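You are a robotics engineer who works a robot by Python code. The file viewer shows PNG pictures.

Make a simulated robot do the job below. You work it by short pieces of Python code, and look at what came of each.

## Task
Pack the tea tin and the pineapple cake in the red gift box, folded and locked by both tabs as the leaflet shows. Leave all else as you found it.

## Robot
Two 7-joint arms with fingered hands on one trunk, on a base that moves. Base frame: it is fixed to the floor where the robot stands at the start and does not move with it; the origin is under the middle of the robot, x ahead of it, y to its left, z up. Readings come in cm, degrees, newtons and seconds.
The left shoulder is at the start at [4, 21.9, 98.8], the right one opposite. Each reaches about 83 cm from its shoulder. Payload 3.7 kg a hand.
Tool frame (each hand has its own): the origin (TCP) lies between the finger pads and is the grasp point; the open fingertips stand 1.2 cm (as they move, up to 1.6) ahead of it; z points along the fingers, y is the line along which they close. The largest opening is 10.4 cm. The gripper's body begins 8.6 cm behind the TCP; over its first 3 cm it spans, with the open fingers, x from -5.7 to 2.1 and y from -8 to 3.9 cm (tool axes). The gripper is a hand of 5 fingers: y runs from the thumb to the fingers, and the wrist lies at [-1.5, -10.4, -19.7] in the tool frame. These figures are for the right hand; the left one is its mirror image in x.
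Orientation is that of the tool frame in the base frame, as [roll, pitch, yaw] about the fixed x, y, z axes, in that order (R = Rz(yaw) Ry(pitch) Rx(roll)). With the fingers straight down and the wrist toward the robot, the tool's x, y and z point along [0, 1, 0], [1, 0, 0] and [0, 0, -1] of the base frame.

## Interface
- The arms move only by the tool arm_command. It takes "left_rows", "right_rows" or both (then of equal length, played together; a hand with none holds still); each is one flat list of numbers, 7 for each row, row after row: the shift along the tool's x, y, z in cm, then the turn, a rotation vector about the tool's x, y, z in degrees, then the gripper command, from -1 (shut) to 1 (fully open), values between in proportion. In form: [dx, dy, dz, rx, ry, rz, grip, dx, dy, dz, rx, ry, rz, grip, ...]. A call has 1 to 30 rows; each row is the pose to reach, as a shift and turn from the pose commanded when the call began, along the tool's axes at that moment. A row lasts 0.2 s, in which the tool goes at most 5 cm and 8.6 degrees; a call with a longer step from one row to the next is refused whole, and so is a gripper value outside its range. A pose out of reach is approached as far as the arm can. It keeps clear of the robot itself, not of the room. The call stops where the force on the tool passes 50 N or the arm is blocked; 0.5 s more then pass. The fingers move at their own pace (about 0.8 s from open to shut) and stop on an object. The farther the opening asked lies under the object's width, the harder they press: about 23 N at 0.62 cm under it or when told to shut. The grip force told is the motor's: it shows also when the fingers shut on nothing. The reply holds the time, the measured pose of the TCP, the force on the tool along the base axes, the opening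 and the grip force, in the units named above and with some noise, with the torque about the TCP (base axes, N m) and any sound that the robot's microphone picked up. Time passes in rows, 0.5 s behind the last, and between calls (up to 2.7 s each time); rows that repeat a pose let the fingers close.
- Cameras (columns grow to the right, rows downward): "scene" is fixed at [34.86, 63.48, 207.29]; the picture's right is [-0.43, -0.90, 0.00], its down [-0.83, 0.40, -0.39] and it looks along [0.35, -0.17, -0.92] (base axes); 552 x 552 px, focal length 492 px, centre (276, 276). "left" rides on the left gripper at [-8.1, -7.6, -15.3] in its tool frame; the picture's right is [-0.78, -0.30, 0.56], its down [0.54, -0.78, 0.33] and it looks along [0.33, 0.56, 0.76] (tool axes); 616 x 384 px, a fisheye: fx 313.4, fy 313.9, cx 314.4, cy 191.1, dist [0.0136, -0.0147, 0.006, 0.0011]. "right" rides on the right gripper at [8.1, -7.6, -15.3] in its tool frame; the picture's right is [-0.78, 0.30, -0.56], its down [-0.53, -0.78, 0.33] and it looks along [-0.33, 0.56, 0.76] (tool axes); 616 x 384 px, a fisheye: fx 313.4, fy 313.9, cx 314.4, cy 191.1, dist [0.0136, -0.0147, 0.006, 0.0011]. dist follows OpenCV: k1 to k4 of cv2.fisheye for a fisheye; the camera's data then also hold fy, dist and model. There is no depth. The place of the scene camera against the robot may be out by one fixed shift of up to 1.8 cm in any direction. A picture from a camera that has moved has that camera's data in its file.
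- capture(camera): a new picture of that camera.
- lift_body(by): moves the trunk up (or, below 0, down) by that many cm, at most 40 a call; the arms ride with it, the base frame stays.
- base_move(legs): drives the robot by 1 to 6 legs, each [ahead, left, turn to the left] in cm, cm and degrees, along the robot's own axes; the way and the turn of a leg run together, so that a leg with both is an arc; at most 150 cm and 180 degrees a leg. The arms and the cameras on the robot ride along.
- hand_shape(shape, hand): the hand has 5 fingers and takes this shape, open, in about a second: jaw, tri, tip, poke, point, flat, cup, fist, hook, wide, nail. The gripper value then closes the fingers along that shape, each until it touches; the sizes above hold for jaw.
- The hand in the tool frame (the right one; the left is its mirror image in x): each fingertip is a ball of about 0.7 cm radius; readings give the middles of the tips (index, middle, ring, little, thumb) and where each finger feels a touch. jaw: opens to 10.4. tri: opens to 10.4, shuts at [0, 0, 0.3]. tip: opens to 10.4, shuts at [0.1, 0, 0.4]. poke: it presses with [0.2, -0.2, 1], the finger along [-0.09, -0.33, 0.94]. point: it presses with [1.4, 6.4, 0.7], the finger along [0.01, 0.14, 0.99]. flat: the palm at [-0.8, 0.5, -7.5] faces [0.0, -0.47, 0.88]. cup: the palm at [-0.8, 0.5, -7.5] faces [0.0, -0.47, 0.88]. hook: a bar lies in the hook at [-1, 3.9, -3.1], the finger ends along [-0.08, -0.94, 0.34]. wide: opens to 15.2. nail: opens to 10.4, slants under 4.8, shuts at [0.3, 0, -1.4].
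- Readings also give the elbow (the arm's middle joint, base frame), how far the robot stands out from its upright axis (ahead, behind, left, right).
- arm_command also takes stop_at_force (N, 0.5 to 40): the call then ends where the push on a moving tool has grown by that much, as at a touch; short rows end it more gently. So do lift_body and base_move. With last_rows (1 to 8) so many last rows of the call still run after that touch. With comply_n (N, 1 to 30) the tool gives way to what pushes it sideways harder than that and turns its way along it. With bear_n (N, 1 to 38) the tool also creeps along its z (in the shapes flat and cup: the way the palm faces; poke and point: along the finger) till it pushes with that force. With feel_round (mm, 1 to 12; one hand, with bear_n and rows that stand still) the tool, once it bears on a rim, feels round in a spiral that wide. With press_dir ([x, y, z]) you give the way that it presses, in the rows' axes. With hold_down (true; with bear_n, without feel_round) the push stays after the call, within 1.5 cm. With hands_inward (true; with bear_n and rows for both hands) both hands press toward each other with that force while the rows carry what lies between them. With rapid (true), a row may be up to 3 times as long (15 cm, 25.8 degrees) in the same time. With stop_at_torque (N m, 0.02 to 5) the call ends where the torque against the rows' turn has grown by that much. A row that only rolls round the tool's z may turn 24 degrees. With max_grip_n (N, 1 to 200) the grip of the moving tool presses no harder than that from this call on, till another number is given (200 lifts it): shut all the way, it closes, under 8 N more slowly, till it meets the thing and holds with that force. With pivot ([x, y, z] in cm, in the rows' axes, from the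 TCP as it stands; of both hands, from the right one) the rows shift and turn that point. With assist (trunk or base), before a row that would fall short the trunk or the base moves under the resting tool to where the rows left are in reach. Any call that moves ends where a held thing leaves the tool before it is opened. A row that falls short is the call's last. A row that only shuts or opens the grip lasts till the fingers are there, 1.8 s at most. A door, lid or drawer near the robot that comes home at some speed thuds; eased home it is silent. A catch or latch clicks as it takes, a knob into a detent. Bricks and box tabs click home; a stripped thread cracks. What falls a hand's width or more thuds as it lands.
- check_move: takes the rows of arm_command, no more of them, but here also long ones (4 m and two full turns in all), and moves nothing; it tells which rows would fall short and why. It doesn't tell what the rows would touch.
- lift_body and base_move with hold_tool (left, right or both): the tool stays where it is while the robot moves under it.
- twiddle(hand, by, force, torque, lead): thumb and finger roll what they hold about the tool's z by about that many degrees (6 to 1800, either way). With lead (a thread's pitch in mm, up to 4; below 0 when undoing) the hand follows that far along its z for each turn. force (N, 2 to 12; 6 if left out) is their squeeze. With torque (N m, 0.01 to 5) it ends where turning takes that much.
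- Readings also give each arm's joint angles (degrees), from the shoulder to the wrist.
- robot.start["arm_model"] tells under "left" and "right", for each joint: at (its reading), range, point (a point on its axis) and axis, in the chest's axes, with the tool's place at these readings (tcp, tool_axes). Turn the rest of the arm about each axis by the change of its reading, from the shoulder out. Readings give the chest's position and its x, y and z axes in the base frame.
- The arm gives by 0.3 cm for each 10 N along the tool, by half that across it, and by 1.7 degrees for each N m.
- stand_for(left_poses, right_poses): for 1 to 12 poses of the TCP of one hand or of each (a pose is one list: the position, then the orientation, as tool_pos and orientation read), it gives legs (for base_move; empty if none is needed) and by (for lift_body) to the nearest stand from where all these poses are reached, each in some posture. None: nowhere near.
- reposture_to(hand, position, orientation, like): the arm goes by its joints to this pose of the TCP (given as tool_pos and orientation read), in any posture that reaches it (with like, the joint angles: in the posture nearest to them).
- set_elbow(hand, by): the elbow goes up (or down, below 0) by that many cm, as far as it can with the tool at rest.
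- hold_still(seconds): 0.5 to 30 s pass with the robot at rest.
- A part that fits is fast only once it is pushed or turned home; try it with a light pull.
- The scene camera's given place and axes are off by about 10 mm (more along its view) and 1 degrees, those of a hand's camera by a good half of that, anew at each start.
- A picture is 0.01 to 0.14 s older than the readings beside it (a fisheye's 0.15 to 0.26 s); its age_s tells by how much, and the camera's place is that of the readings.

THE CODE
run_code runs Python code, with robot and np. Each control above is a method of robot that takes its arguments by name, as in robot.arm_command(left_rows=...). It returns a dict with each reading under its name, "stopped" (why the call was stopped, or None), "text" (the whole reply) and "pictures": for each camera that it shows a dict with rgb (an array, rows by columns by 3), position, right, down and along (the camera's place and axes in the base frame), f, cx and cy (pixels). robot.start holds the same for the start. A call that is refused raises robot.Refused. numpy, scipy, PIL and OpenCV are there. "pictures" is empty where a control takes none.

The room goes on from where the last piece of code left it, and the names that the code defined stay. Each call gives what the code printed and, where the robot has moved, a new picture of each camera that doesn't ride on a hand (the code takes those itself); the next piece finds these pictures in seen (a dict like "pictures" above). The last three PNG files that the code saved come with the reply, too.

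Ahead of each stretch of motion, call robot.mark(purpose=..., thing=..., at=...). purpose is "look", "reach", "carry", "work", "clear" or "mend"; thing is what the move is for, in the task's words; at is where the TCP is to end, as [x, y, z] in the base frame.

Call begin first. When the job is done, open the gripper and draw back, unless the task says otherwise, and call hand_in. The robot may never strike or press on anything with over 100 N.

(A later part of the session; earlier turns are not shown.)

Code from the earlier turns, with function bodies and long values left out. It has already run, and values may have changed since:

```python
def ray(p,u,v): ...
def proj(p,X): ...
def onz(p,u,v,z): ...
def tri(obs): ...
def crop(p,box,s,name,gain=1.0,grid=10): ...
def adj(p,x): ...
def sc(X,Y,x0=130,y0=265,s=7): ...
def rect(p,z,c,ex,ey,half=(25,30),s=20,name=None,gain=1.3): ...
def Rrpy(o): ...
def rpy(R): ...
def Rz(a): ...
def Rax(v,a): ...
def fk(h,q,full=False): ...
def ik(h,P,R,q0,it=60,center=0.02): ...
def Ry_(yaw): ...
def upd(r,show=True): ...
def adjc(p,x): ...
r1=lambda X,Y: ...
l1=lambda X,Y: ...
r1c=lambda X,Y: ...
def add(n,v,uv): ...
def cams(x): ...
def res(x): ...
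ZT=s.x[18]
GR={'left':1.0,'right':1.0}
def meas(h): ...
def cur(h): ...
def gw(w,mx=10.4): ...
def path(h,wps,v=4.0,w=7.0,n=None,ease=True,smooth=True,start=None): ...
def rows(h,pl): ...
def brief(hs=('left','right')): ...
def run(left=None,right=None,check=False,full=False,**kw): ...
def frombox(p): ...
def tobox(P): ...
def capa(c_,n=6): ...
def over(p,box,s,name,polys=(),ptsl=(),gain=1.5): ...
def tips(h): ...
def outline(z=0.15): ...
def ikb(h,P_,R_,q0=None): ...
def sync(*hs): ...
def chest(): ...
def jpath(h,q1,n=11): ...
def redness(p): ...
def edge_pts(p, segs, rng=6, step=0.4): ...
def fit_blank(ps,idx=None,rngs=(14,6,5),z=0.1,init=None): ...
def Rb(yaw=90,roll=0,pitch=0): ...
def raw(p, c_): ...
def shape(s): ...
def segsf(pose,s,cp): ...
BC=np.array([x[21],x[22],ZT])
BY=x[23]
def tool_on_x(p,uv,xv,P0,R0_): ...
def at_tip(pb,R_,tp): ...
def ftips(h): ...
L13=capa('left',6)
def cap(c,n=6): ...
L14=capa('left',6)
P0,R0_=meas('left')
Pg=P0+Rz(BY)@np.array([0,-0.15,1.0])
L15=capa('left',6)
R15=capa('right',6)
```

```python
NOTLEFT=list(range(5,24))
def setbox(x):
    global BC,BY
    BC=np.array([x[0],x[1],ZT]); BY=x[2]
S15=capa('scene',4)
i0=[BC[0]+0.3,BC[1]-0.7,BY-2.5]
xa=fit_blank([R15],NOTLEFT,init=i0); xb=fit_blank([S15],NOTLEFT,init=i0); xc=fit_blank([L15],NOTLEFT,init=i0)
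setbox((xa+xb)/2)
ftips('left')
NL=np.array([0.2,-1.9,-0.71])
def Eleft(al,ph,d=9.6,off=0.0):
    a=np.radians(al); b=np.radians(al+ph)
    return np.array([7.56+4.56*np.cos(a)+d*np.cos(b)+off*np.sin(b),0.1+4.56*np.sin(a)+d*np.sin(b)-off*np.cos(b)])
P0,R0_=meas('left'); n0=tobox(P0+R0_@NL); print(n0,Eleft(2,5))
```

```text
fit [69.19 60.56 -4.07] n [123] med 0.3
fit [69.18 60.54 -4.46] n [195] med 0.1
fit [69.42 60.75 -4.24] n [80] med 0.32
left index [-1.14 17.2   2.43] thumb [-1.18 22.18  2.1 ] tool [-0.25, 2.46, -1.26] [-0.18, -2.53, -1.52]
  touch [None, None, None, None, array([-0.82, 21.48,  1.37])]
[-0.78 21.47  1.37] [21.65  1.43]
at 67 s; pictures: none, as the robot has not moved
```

```python
sync('left'); Rs=Rb(0,-7)
def Lp(al,ph,R_,u=-0.7,d=9.45,off=0.0,tp=None):
    e=Eleft(al,ph,d,off); return frombox([u,e[0],e[1]])-R_@(NL if tp is None else tp)
wps=[(Lp(a,p,Rs),Rs) for a,p in [(3,12),(4,20),(6,28),(10,36),(15,45)]]
robot.mark(purpose='work',thing='slotted side flap of the gift box',at=[float(x) for x in wps[-1][0]])
r=run(left=path('left',wps,v=1.0),stop_at_force=4)
ftips('left'); brief(['right'])
L16=capa('left',4); R16=capa('right',4)
def chain(side,angs,z0=0.08):
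    # returns list of panel polygons (box frame) for a side: L,R,F,B
    D={'L':([0,1,0],7.56,[(4.56,(-4.45,4.45)),(9.6,(-1.97,4.45))]),'R':([0,-1,0],7.56,[(4.77,(-4.45,4.45)),(7.59,(-1.97,4.45)),(1.21,(-0.2,2.6))]),
       'F':([-1,0,0],4.55,[(5.0,(-7.56,7.56)),(3.18,(-7.56,7.56))]),'B':([1,0,0],4.55,[(5.28,(-7.56,7.56)),(7.35,(-7.56,7.56)),(1.24,(-2,2))])}[side]
    o=np.array(D[0],float); t=np.array([1.,0,0]) if side in'LR' else np.array([0,1.,0]); p=o*D[1]+[0,0,z0]; a=0; out=[]
    for (Ln,(t0,t1)),an in zip(D[2],angs):
        a+=np.radians(an); q=p+Ln*(o*np.cos(a)+np.array([0,0,np.sin(a)])); out.append([p+t*t0,q+t*t0,q+t*t1,p+t*t1,p+t*t0]); p=q
    return out
def cpolys(**k): return [[frombox(p) for p in poly] for s_,a in k.items() for poly in chain(s_,a)]
over(L16,(150,80,470,384),4,'a.png',cpolys(L=(15,45)),tips('left'),1.8)
over(R16,(120,0,420,200),4,'b.png',cpolys(L=(15,45)),tips('left'))
```

```text
t 71.0 stopped None {}
left pos [69.35 75.66 90.83] box [-0.96 15.08  8.93] rpy [173.1, 0.0, -4.4] F [0.4, -1.0, -0.8] w 3.5 gf 0.1 q [ 66.  53. -54.  95. 112. -80. -51.] el [ 49. 105. 101.]
left index [-1.21 12.79 10.48] thumb [-1.08 17.71 10.17] tool [-0.25, 2.46, -1.26] [-0.13, -2.46, -1.55]
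right pos [60.51 56.28 83.36] box [-8.33 -4.9   1.46] rpy [179.9, 0.4, 114.2] F [-1.1, -0.4, 5.9] w 0.63 gf 0.1 q [ 106.   26. -117.  128. -132.   59.  -90.] el [ 51.  24. 115.]
    right_touch [None, None, None, None, [0.35, -1.53, 1.17]]
at 71 s; pictures: scene, a.png, b.png
```

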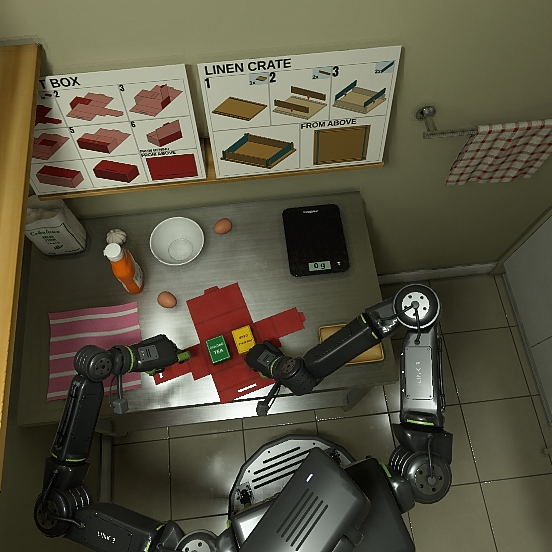

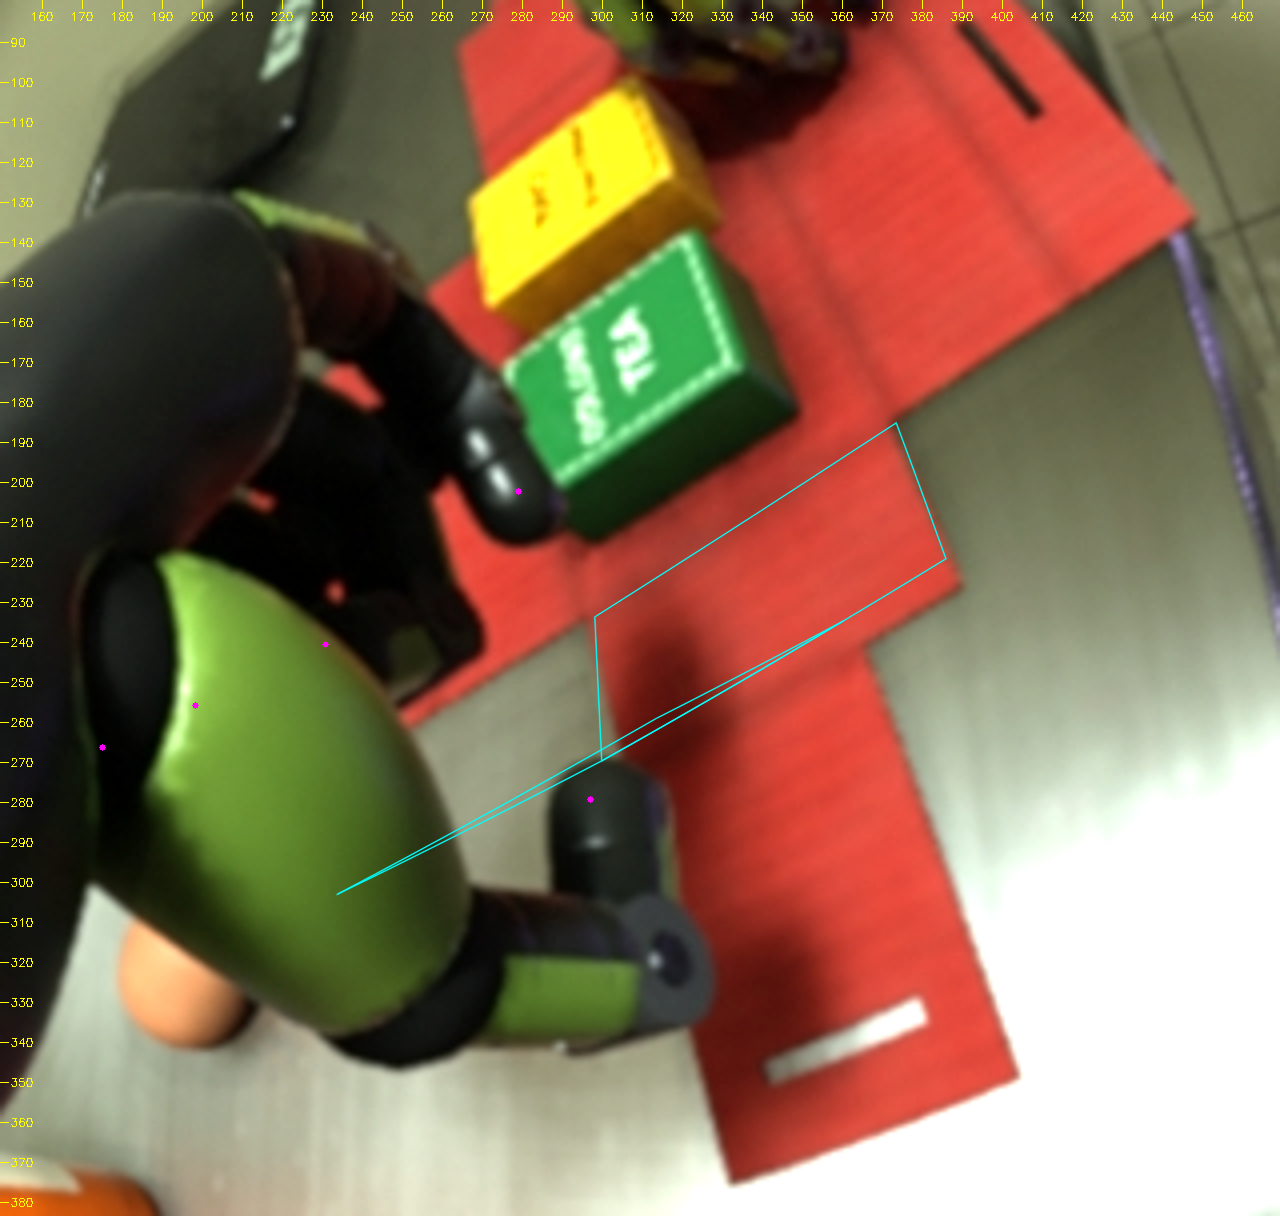

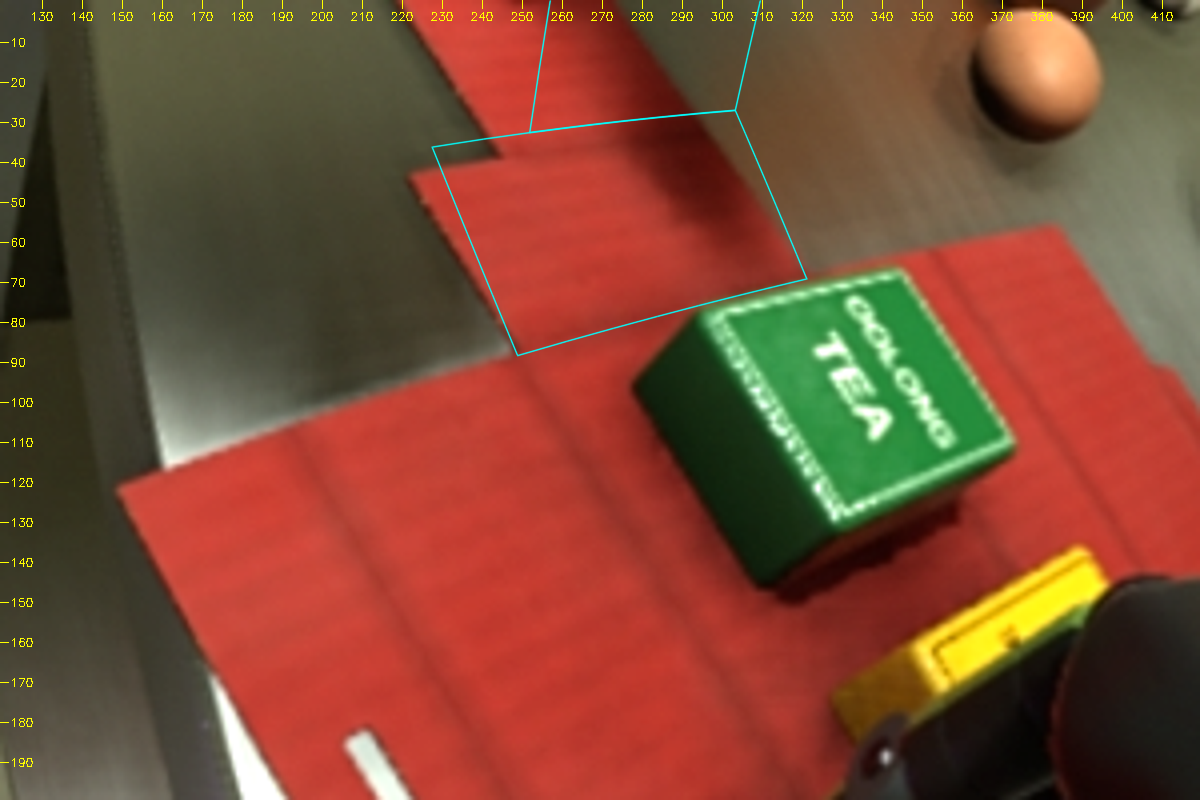

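```python
xa=fit_blank([L16]); xb=fit_blank([R16]); setbox(xa)
sync('left'); Rs=Rb(0,0)
Pq=frombox([1.42,21.03,0.5])
robot.mark(purpose='mend',thing='slotted side flap of the gift box',at=[float(x) for x in Pq])
r=run(left=path('left',[(frombox([1.0,20,3.5]),Rb(0,-2),gw(2.6)),(Pq,Rs,gw(2.3))],v=2.5)+[(Pq,Rs,gw(2.3))])
ftips('left')
L17=capa('left',4)
SLOT_L=[(3.05,19.57),(3.05,20.12),(-0.67,20.12),(-0.67,19.57),(3.05,19.57)]
over(L17,(200,150,400,350),6,'a.png',[outline(),[frombox([u,v,0.16]) for u,v in SLOT_L]],tips('left'),2.6)
fit_blank([L17]);
```

```text
fit [69.3  60.45 -4.47] n [187] med 0.47
fit [69.17 60.58 -4.29] n [159] med 0.35
t 72.6 stopped None {}
left pos [72.23 81.23 82.18] box [ 1.3  20.94  0.28] rpy [-179.7, 0.1, -4.3] F [-0.1, 0.1, 0.6] w 2.26 gf 0.0 q [ 62.  53. -59.  85. 106. -80. -64.] el [ 48. 105. 100.]
left index [ 0.97 19.    1.73] thumb [ 1.09 22.8   1.81] tool [-0.34, 1.93, -1.46] [-0.21, -1.87, -1.52]
fit [69.39 60.73 -4.59] n [124] med 0.27
at 73 s; pictures: scene, a.png
```

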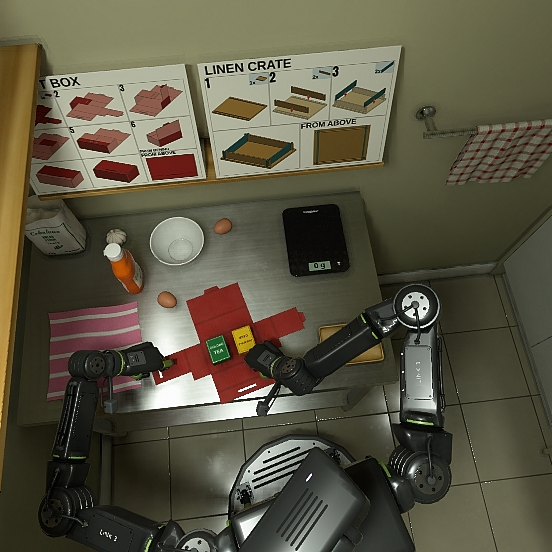

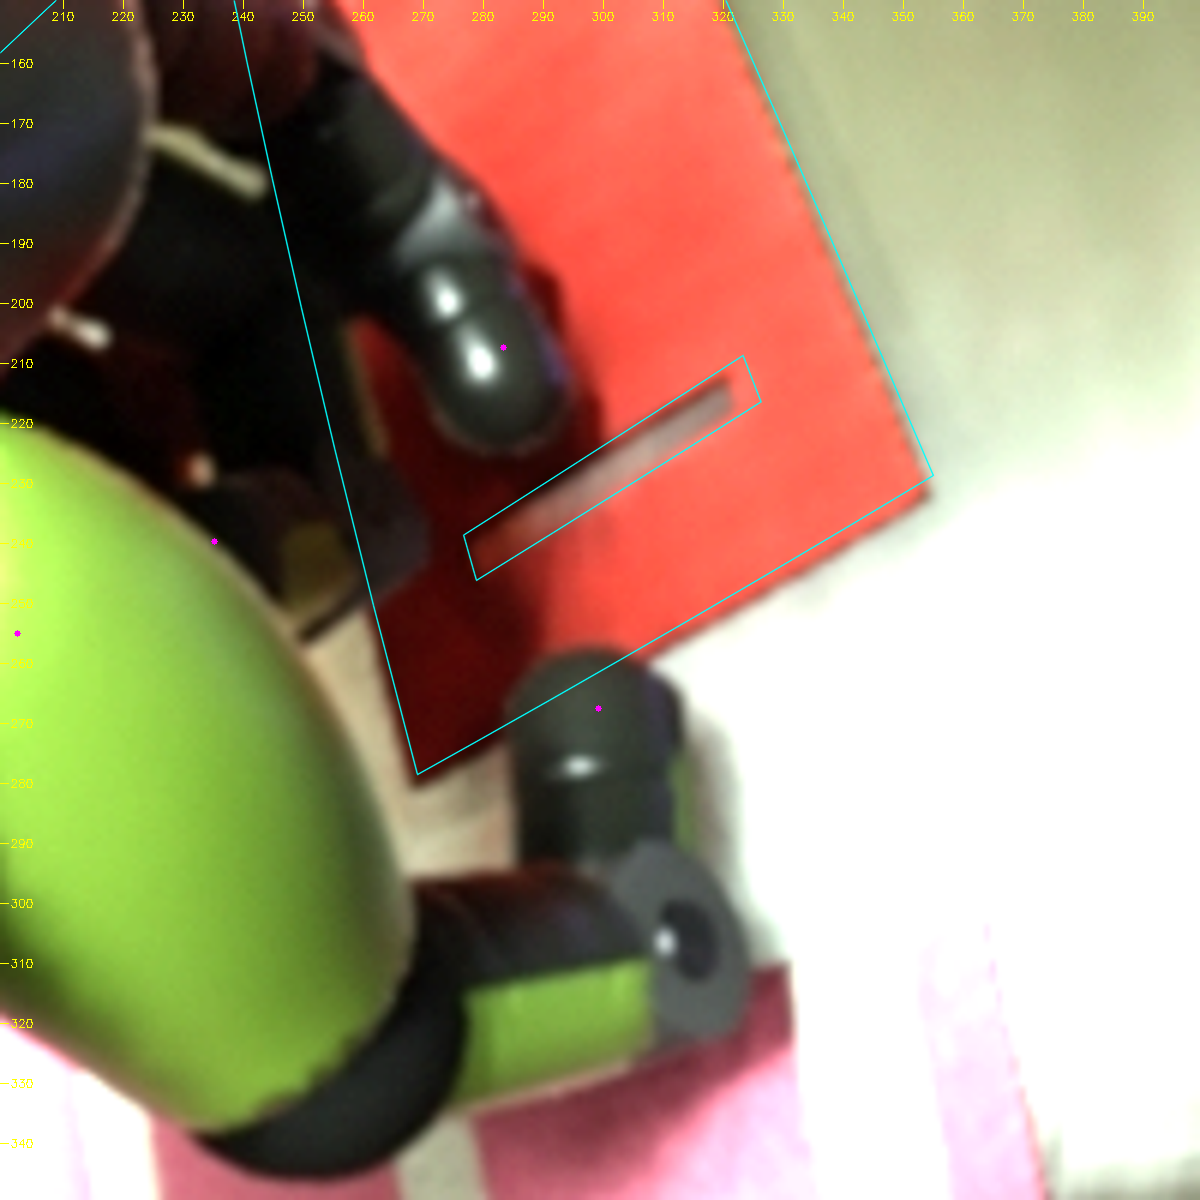

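```python
sync('left'); P0,R0_=meas('left')
Pq=frombox([1.4,21.05,0.28])
r=run(left=[(Pq,Rs,GR['left'])]*6,bear_n=3)
ftips('left')
sync('left'); P0,R0_=meas('left')
r=run(left=[(P0,R0_,-1.0)]*3,bear_n=3,max_grip_n=5)
ftips('left')
L18=capa('left',4)
over(L18,(200,150,400,350),6,'a.png',[outline(),[frombox([u,v,0.16]) for u,v in SLOT_L]],tips('left'),2.6)
```

```text
t 74.3 stopped None {}
left pos [72.53 81.3  81.51] box [ 1.59 21.04 -0.39] rpy [179.7, -0.1, -4.3] F [0.2, 0.5, 0.7] w 2.26 gf 0.1 q [ 61.  53. -58.  84. 106. -79. -65.] el [ 48. 105.  99.]
    left_mean force [0.03, -0.06, -0.1]
left index [ 1.26 19.11  1.08] thumb [ 1.37 22.91  1.12] tool [-0.34, 1.93, -1.46] [-0.21, -1.87, -1.52]
t 77.6 stopped None {}
left pos [72.58 81.33 81.45] box [ 1.64 21.07 -0.45] rpy [179.3, -0.1, -4.3] F [0.7, -1.9, 4.5] w 0.0 gf 4.8 q [ 61.  53. -58.  84. 106. -79. -65.] el [ 48. 105.  99.]
    left_mean force [-0.09, -1.5, 3.45]
left index [ 1.24 20.35  0.95] thumb [ 1.31 21.5   1.07] tool [-0.4, 0.73, -1.39] [-0.33, -0.41, -1.52]
at 78 s; pictures: scene, a.png
```

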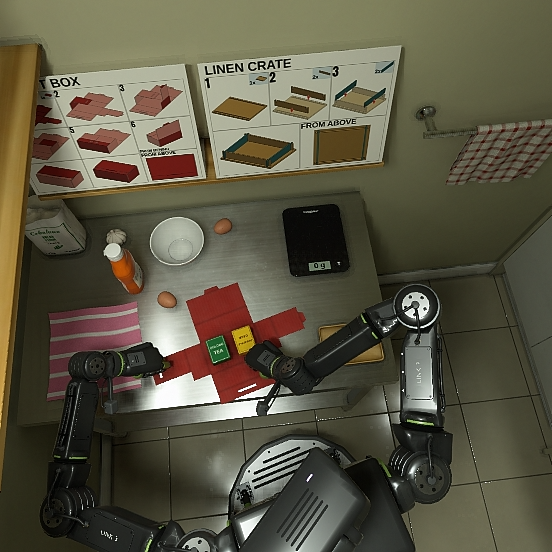

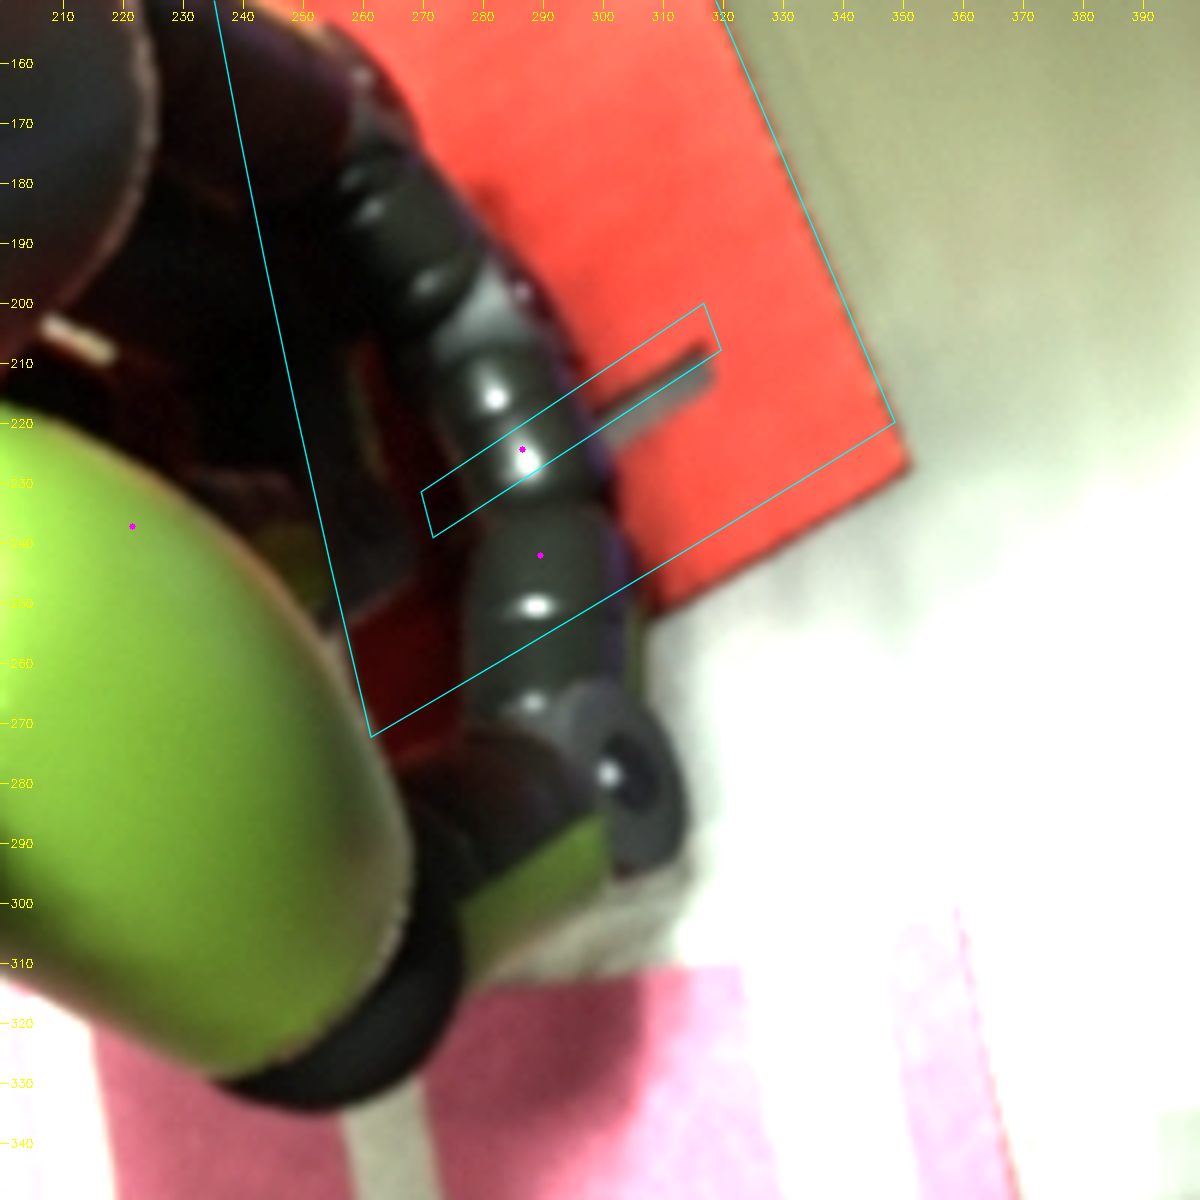

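```python
sync('left'); P0,R0_=meas('left')
Pq=frombox([1.4,21.1,-0.1])
r=run(left=[(Pq,Rs,-1.0),(Pq,Rs,gw(2.4)),(Pq,Rs,gw(2.4))])
sync('left')
r=run(left=path('left',[(frombox([1.4,21.1,-1.1]),Rs)],v=0.15,ease=False),stop_at_force=2.5)
ftips('left')
sync('left'); P0,R0_=meas('left')
r=run(left=[(P0,R0_,GR['left'])]*4,bear_n=4)
ftips('left')
L18=capa('left',4)
over(L18,(200,150,400,350),6,'a.png',[outline(),[frombox([u,v,0.16]) for u,v in SLOT_L]],tips('left'),2.6)
```

```text
t 79.3 stopped None {}
left pos [72.24 81.41 81.72] box [ 1.29 21.12 -0.18] rpy [-179.5, 0.1, -4.8] F [0.1, -1.1, 1.5] w 2.47 gf 0.1 q [ 62.  53. -59.  85. 105. -80. -65.] el [ 49. 105.  99.]
    left_mean force [-0.03, -0.18, -0.01]
t 80.8 stopped stopped in row 5 (left hand): the force on the tool changed by as much as was asked; the commanded pose now lies on the row's line, as far along as the tool got {'stopped in row 5 (left hand)': "the force on the tool changed by as much as was asked; the commanded pose now lies on the row's line, as far along as the tool got"}
left pos [72.13 81.32 81.46] box [ 1.19 21.02 -0.44] rpy [-179.6, 0.0, -4.8] F [0.9, -0.6, 2.8] w 2.42 gf 0.0 q [ 62.  53. -59.  85. 105. -80. -65.] el [ 49. 105.  99.]
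    left_touch [[-0.61, 1.48, -0.68], None, None, None, None]
left index [ 0.96 19.16  0.91] thumb [ 0.91 23.    1.06] tool [-0.22, 1.86, -1.36] [-0.29, -1.98, -1.48]
  touch [array([ 0.57, 19.54,  0.23]), None, None, None, None]
t 82.1 stopped None {}
left pos [72.09 81.21 81.39] box [ 1.16 20.91 -0.51] rpy [-179.8, 0.1, -4.3] F [-0.2, 0.0, 5.0] w 2.42 gf 0.1 q [ 61.  53. -58.  85. 105. -79. -65.] el [ 48. 105.  99.]
    left_mean force [0.7, -0.81, 3.73]
    left_touch [[-0.57, 1.57, -0.69], None, None, None, None]
left index [ 0.82 19.03  0.88] thumb [ 0.87 22.89  0.98] tool [-0.35, 1.88, -1.39] [-0.29, -1.98, -1.48]
  touch [array([ 0.6 , 19.34,  0.18]), None, None, None, None]
at 82 s; pictures: scene, a.png
```

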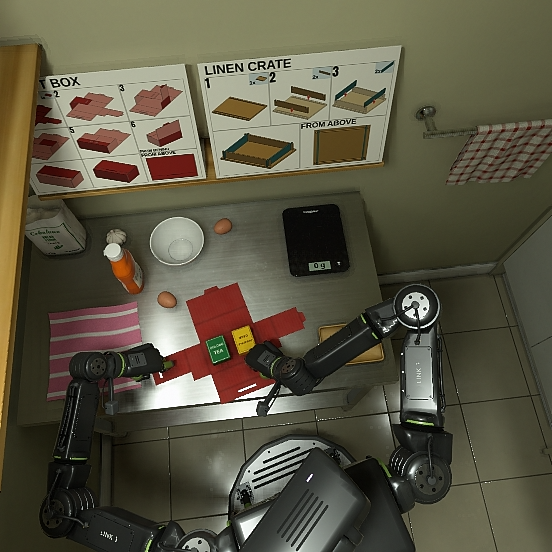

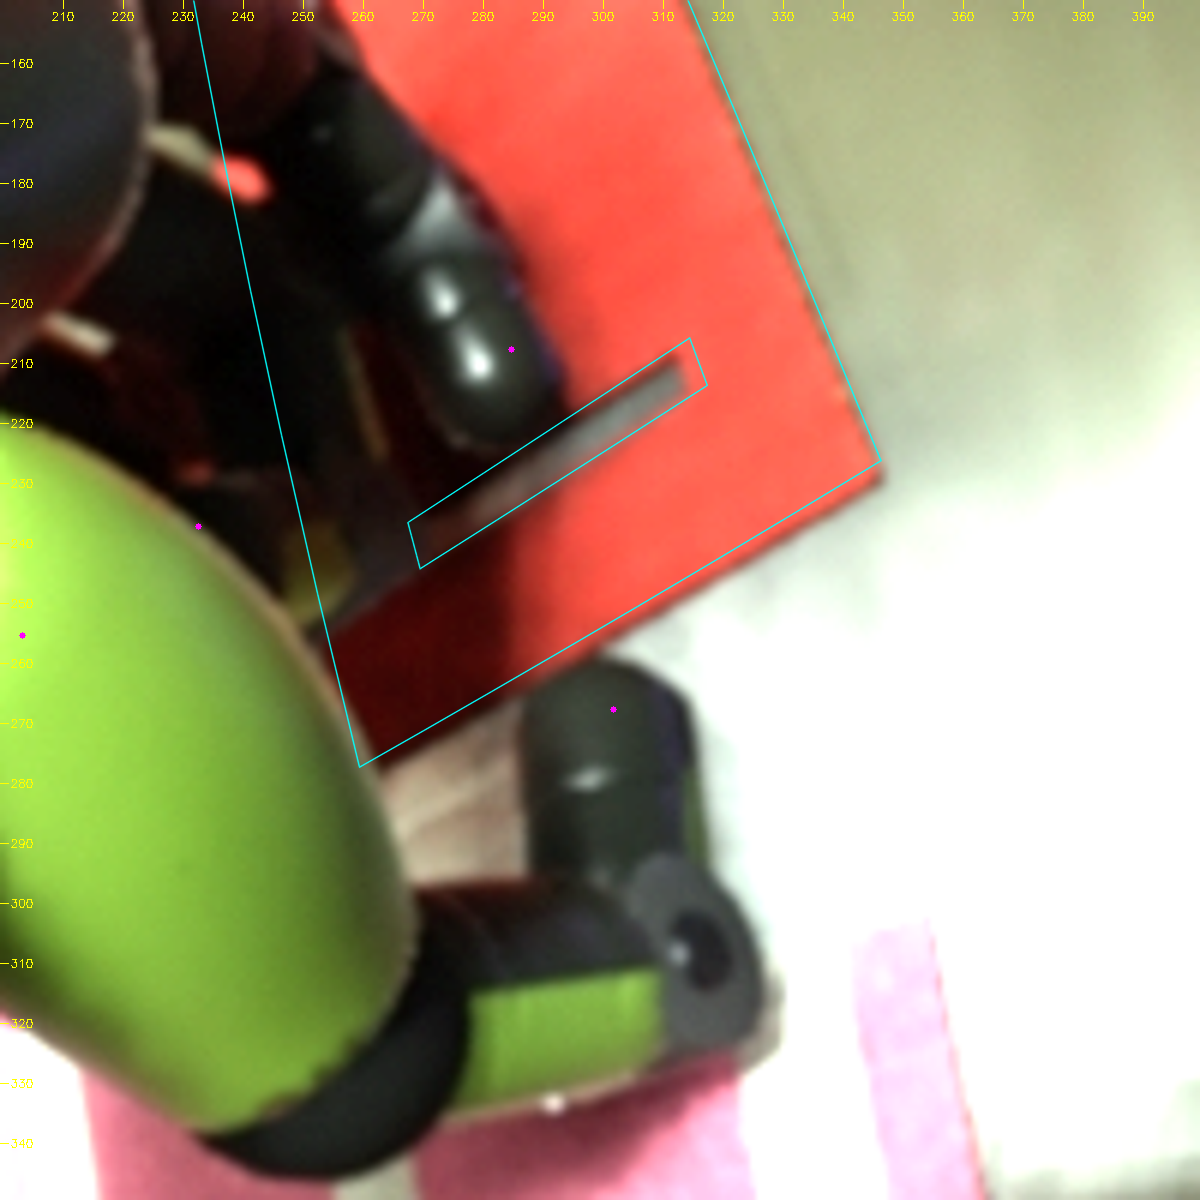

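```python
sync('left'); P0,R0_=meas('left')
R1_=Rb(0,-3); piv=np.array([-0.3,1.55,-0.69])
P1=P0+R0_@piv-R1_@piv+Rz(BY)@np.array([0.15,0.1,0])
pl=[(P1,R1_,gw(1.75))]*6
r=run(left=pl,bear_n=4)
ftips('left')
L19=capa('left',4)
over(L19,(200,150,400,350),6,'a.png',[outline(),[frombox([u,v,0.16]) for u,v in SLOT_L]],tips('left'),2.6)
```

```text
t 83.9 stopped None {}
left pos [72.38 81.5  81.43] box [ 1.43 21.22 -0.47] rpy [176.8, -0.2, -4.7] F [-1.4, -0.6, 5.9] w 1.72 gf 0.1 q [ 60.  53. -57.  83. 108. -79. -68.] el [ 48. 105.  99.]
    left_mean force [0.26, -0.71, 4.08]
    left_touch [[-0.45, 1.35, -0.67], None, None, None, [-0.24, -1.63, -0.66]]
left index [ 1.13 19.65  1.06] thumb [ 1.13 23.02  0.92] tool [-0.29, 1.66, -1.44] [-0.3, -1.72, -1.49]
  touch [array([ 0.97, 19.91,  0.27]), None, None, None, array([ 1.19, 22.89,  0.1 ])]
at 84 s; pictures: scene, a.png
```

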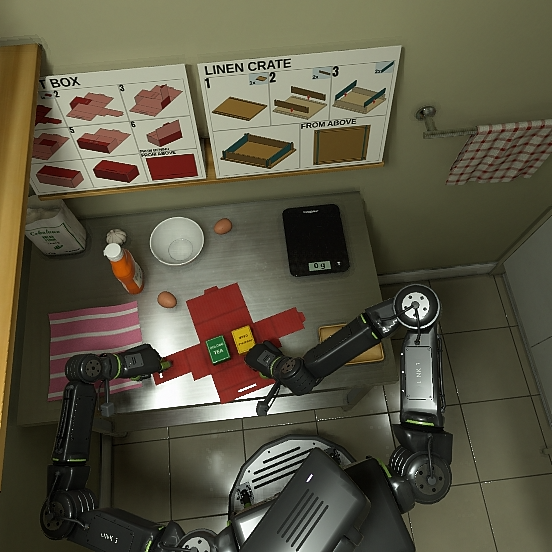

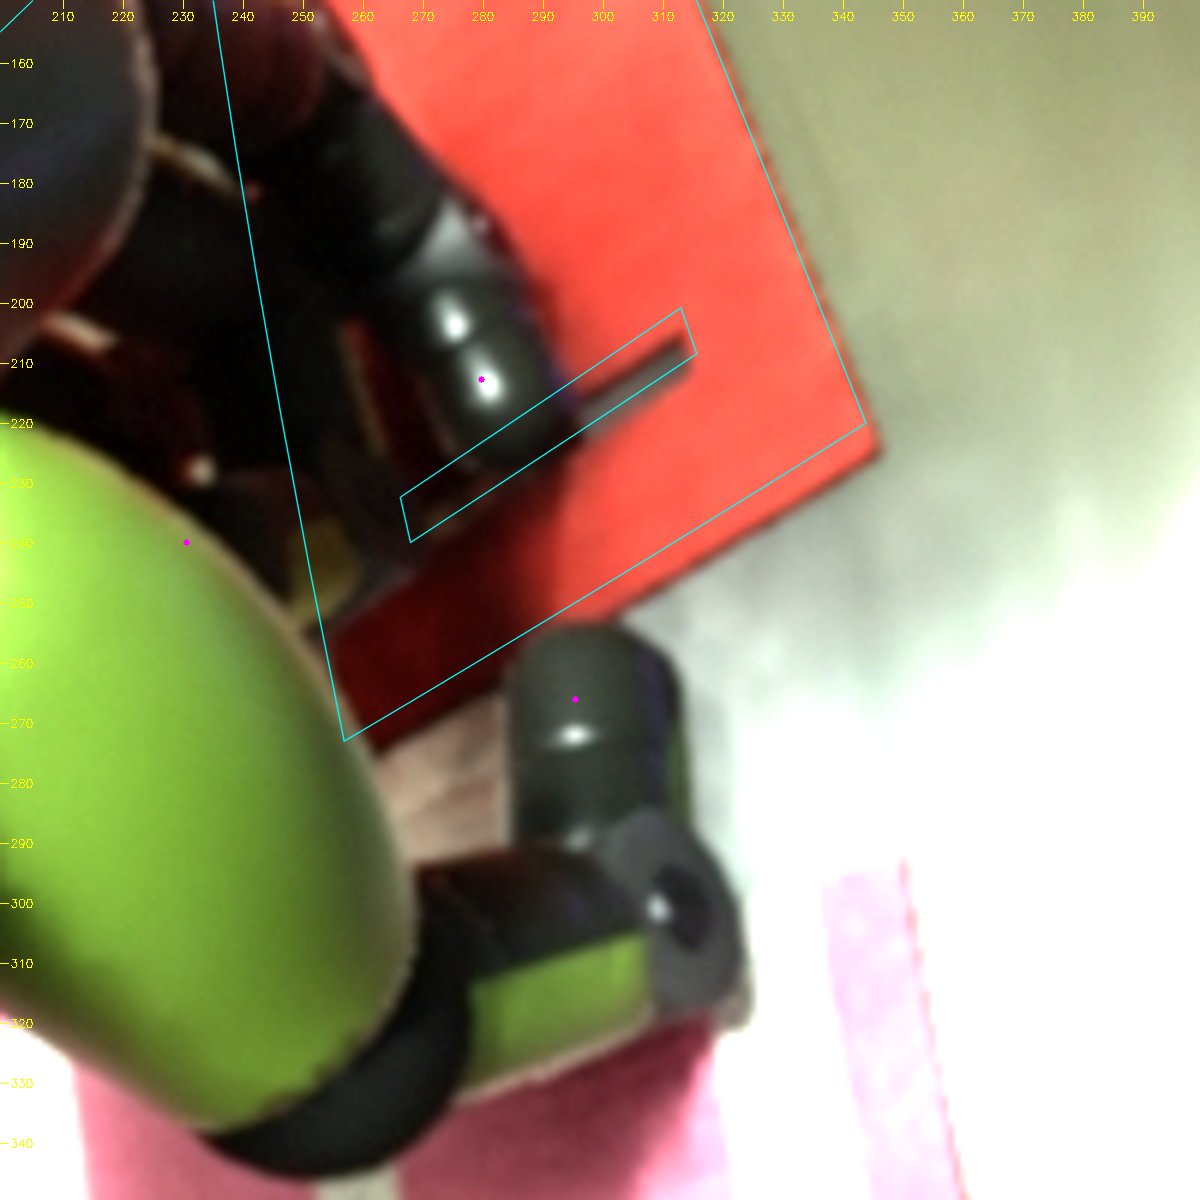

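```python
sync('left'); P0,R0_=meas('left')
r=run(left=[(P0,R0_,-1.0)]*2,bear_n=4,max_grip_n=5)
ftips('left')
L20=capa('left',4)
over(L20,(200,150,400,350),6,'a.png',[outline(),[frombox([u,v,0.16]) for u,v in SLOT_L]],tips('left'),2.6)
```

```text
t 86.1 stopped None {}
left pos [72.41 81.37 81.29] box [ 1.47 21.1  -0.61] rpy [177.0, -0.2, -4.6] F [-0.6, 2.1, 4.8] w 0.91 gf 5.1 q [ 60.  53. -57.  83. 108. -79. -68.] el [ 48. 105.  98.]
    left_mean force [-0.11, 0.98, 3.87]
    left_touch [[-0.69, 1.19, -0.88], None, None, None, [-0.01, -0.6, -0.76]]
left index [ 1.02 20.11  0.86] thumb [ 1.21 22.27  0.88] tool [-0.44, 1.06, -1.42] [-0.25, -1.09, -1.55]
  touch [array([ 0.77, 19.95,  0.33]), None, None, None, array([ 1.46, 21.73,  0.12])]
at 86 s; pictures: scene, a.png
```

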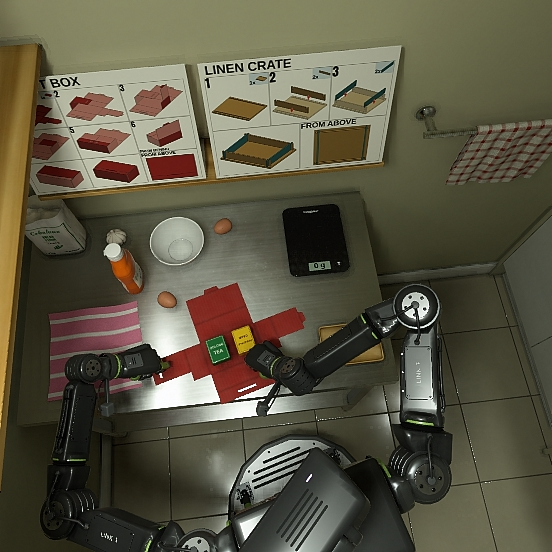

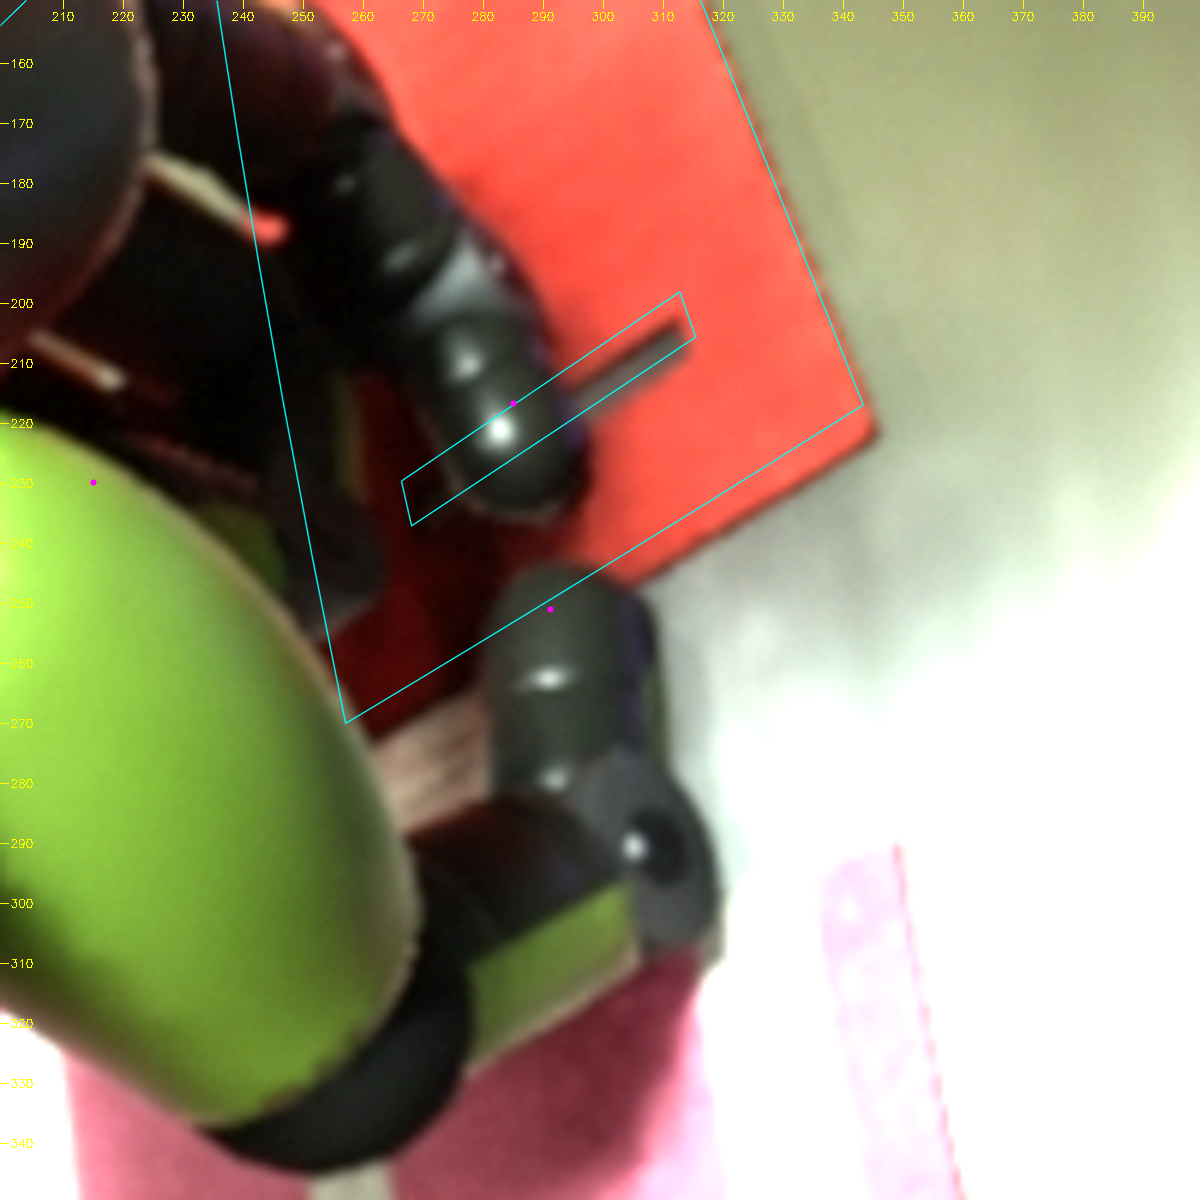

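```python
sync('left'); PG,RG=meas('left'); PG=PG+[0,0,0.08]
def hinge_pose(P_,R_,side,angs,dv=0.0):
    o={'L':[0,1,0],'R':[0,-1,0],'F':[-1,0,0],'B':[1,0,0]}[side]; o=np.array(o,float)
    ds={'L':[7.56,12.12],'R':[7.56,12.33,19.92],'F':[4.55,9.55],'B':[4.55,9.83,17.18]}[side]
    ax=np.cross(o,[0,0,1.]); p=tobox(P_); Rq=Rz(BY).T@R_
    for d,a in list(zip(ds,angs))[::-1]:
        Q=Rax(ax,a) if abs(a)>1e-9 else np.eye(3); c0=o*(d+dv)+[0,0,0.08]; p=c0+Q@(p-c0); Rq=Q@Rq
    return frombox(p),Rz(BY)@Rq
q=None
for a,p in [(2,15),(3,30),(4,45),(5,55),(5,65),(5,75)]:
    P_,R_=hinge_pose(PG,RG,'L',(a,p),0.1); o=ikb('left',P_,R_,q); q=o[0]; print(a,p,o)
wps=[hinge_pose(PG,RG,'L',ap,0.1) for ap in [(0,3),(0.5,7),(1,11),(2,15)]]
robot.mark(purpose='work',thing='slotted side flap of the gift box',at=[float(x) for x in wps[-1][0]])
r=run(left=path('left',wps,v=0.6,w=3.5),stop_at_force=6)
ftips('left'); brief(['right'])
L21=capa('left',4)
over(L21,(150,80,470,384),4,'a.png',cpolys(L=(2,15)),tips('left'),1.8)
```

```text
2 15 (array([ 76.,  51., -74.,  88., 100., -82., -55.]), np.float64(0.0), 33, array([ 51., 104., 103.]))
3 30 (array([ 91.,  44., -89.,  90.,  95., -86., -44.]), np.float64(0.0), 29, array([ 54., 101., 108.]))
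4 45 (array([ 100.,   34., -101.,   89.,   93.,  -92.,  -36.]), np.float64(0.0), 23, array([ 56.,  96., 112.]))
5 55 (array([ 104.,   25., -108.,   85.,   93.,  -96.,  -32.]), np.float64(0.0), 19, array([ 58.,  91., 114.]))
5 65 (array([ 106.,   16., -114.,   81.,   94., -100.,  -29.]), np.float64(0.0), 15, array([ 58.,  87., 115.]))
5 75 (array([ 105.,    8., -119.,   76.,   94., -104.,  -28.]), np.float64(0.0), 11, array([ 59.,  82., 115.]))
t 87.8 stopped stopped in row 6 (left hand): the held thing left the tool; the commanded pose is now the measured one {'stopped in row 6 (left hand)': 'the held thing left the tool; the commanded pose is now the measured one'}
left pos [72.38 81.32 83.01] box [ 1.44 21.04  1.11] rpy [-170.2, -0.3, -4.7] F [0.3, -0.2, -0.2] w 0.15 gf 5.1 q [ 67.  51. -61.  88.  98. -84. -57.] el [ 50. 104. 100.]
left index [ 1.07 20.22  2.47] thumb [ 1.14 21.34  2.72] tool [-0.36, 0.58, -1.48] [-0.29, -0.57, -1.54]
right pos [60.52 56.25 83.28] box [-8.43 -4.87  1.38] rpy [180.0, 0.3, 114.0] F [-0.2, -1.0, 5.9] w 0.99 gf 0.1 q [ 106.   26. -117.  128. -132.   59.  -90.] el [ 51.  24. 115.]
    right_touch [None, None, None, None, [0.3, -1.46, 1.29]]
at 88 s; pictures: scene, a.png
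```

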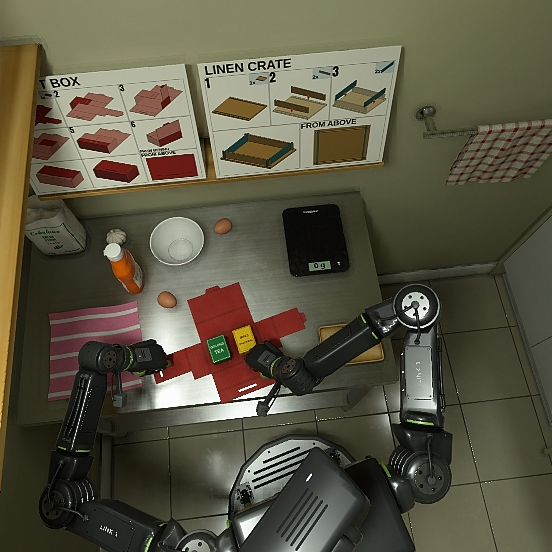

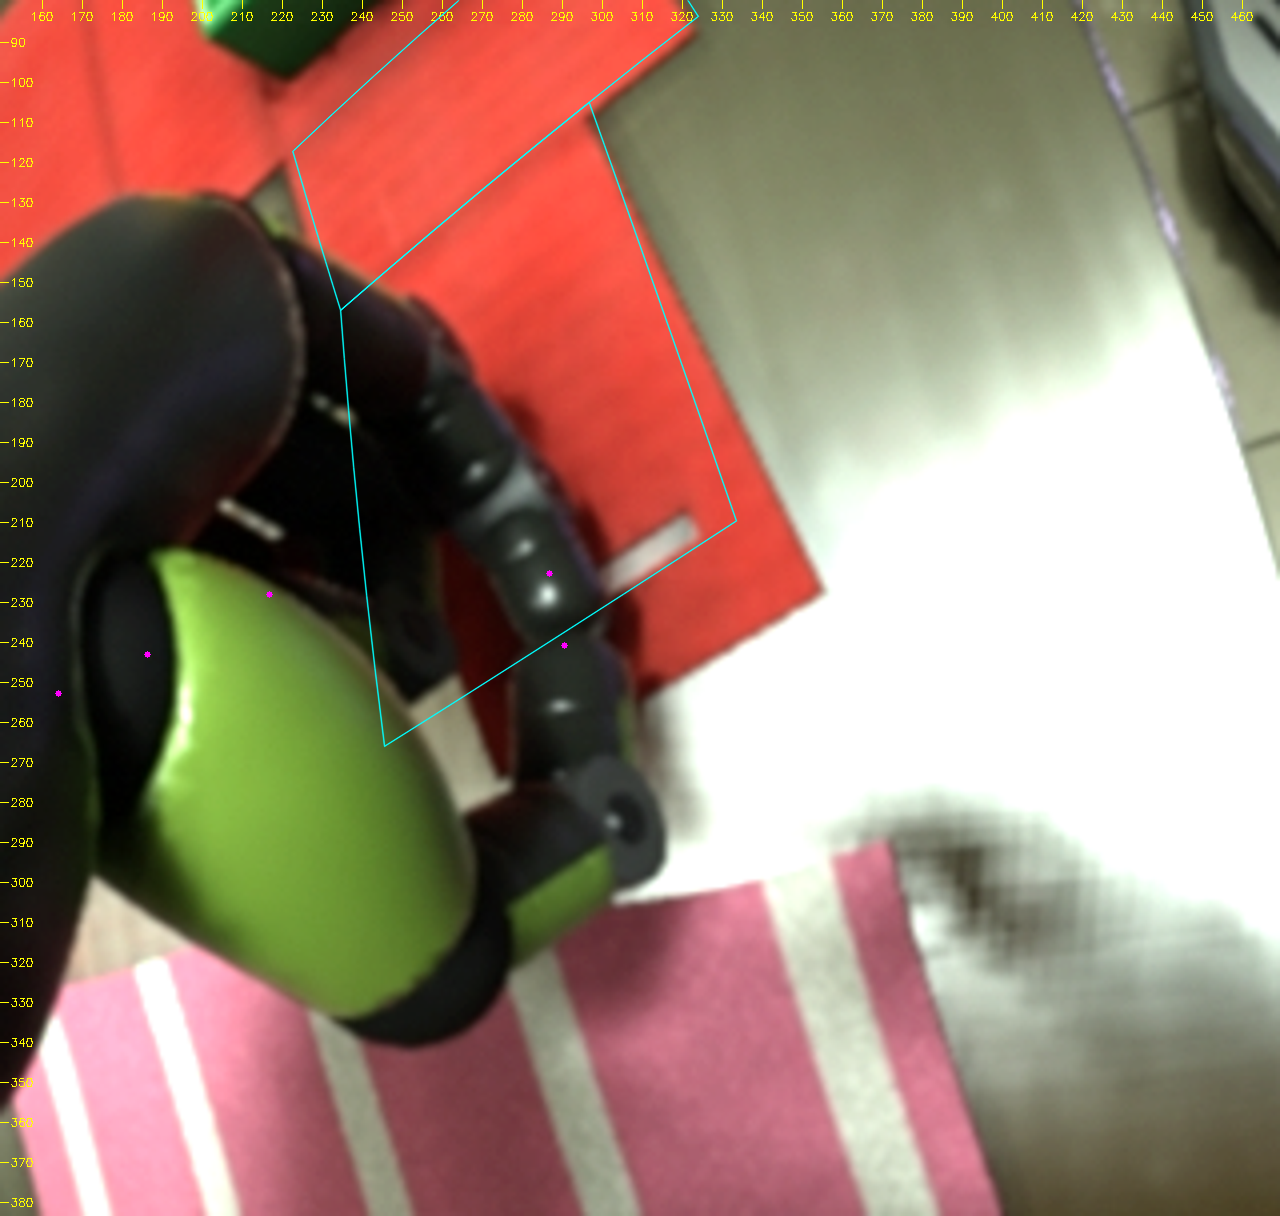

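```python
xa=fit_blank([capa('scene',4)]); xb=fit_blank([L21])
sync('left'); Rs=Rb(90,0)
Pq=frombox([1.3,20.4,1.0])
robot.mark(purpose='mend',thing='slotted side flap of the gift box',at=[float(x) for x in Pq])
r=run(left=path('left',[(frombox([1.4,20.7,1.8]),Rb(45,3),gw(5.5)),(Pq,Rs,gw(6.5))],w=8)+[(Pq,Rs,gw(6.5))])
ftips('left')
L22=capa('left',4)
over(L22,(200,130,420,370),5,'a.png',[outline()],tips('left'),2.4)
fit_blank([L22]);
```

```text
fit [69.17 60.35 -4.94] n [257] med 0.11
fit [69.43 60.58 -4.99] n [129] med 0.78
t 91.0 stopped None {}
left pos [72.26 80.83 82.97] box [ 1.36 20.55  1.07] rpy [179.8, -0.1, 85.4] F [0.4, 0.1, 0.0] w 6.43 gf 0.1 q [ 58.  59. -60. 120.  46. -77.  57.] el [ 46. 107.  99.]
left index [ 5.4  20.5   1.17] thumb [-2.59 20.58  1.29] tool [-0.04, 4.04, -0.08] [0.03, -3.95, -0.23]
fit [69.13 60.56 -4.99] n [116] med 0.29
at 91 s; pictures: scene, a.png
```

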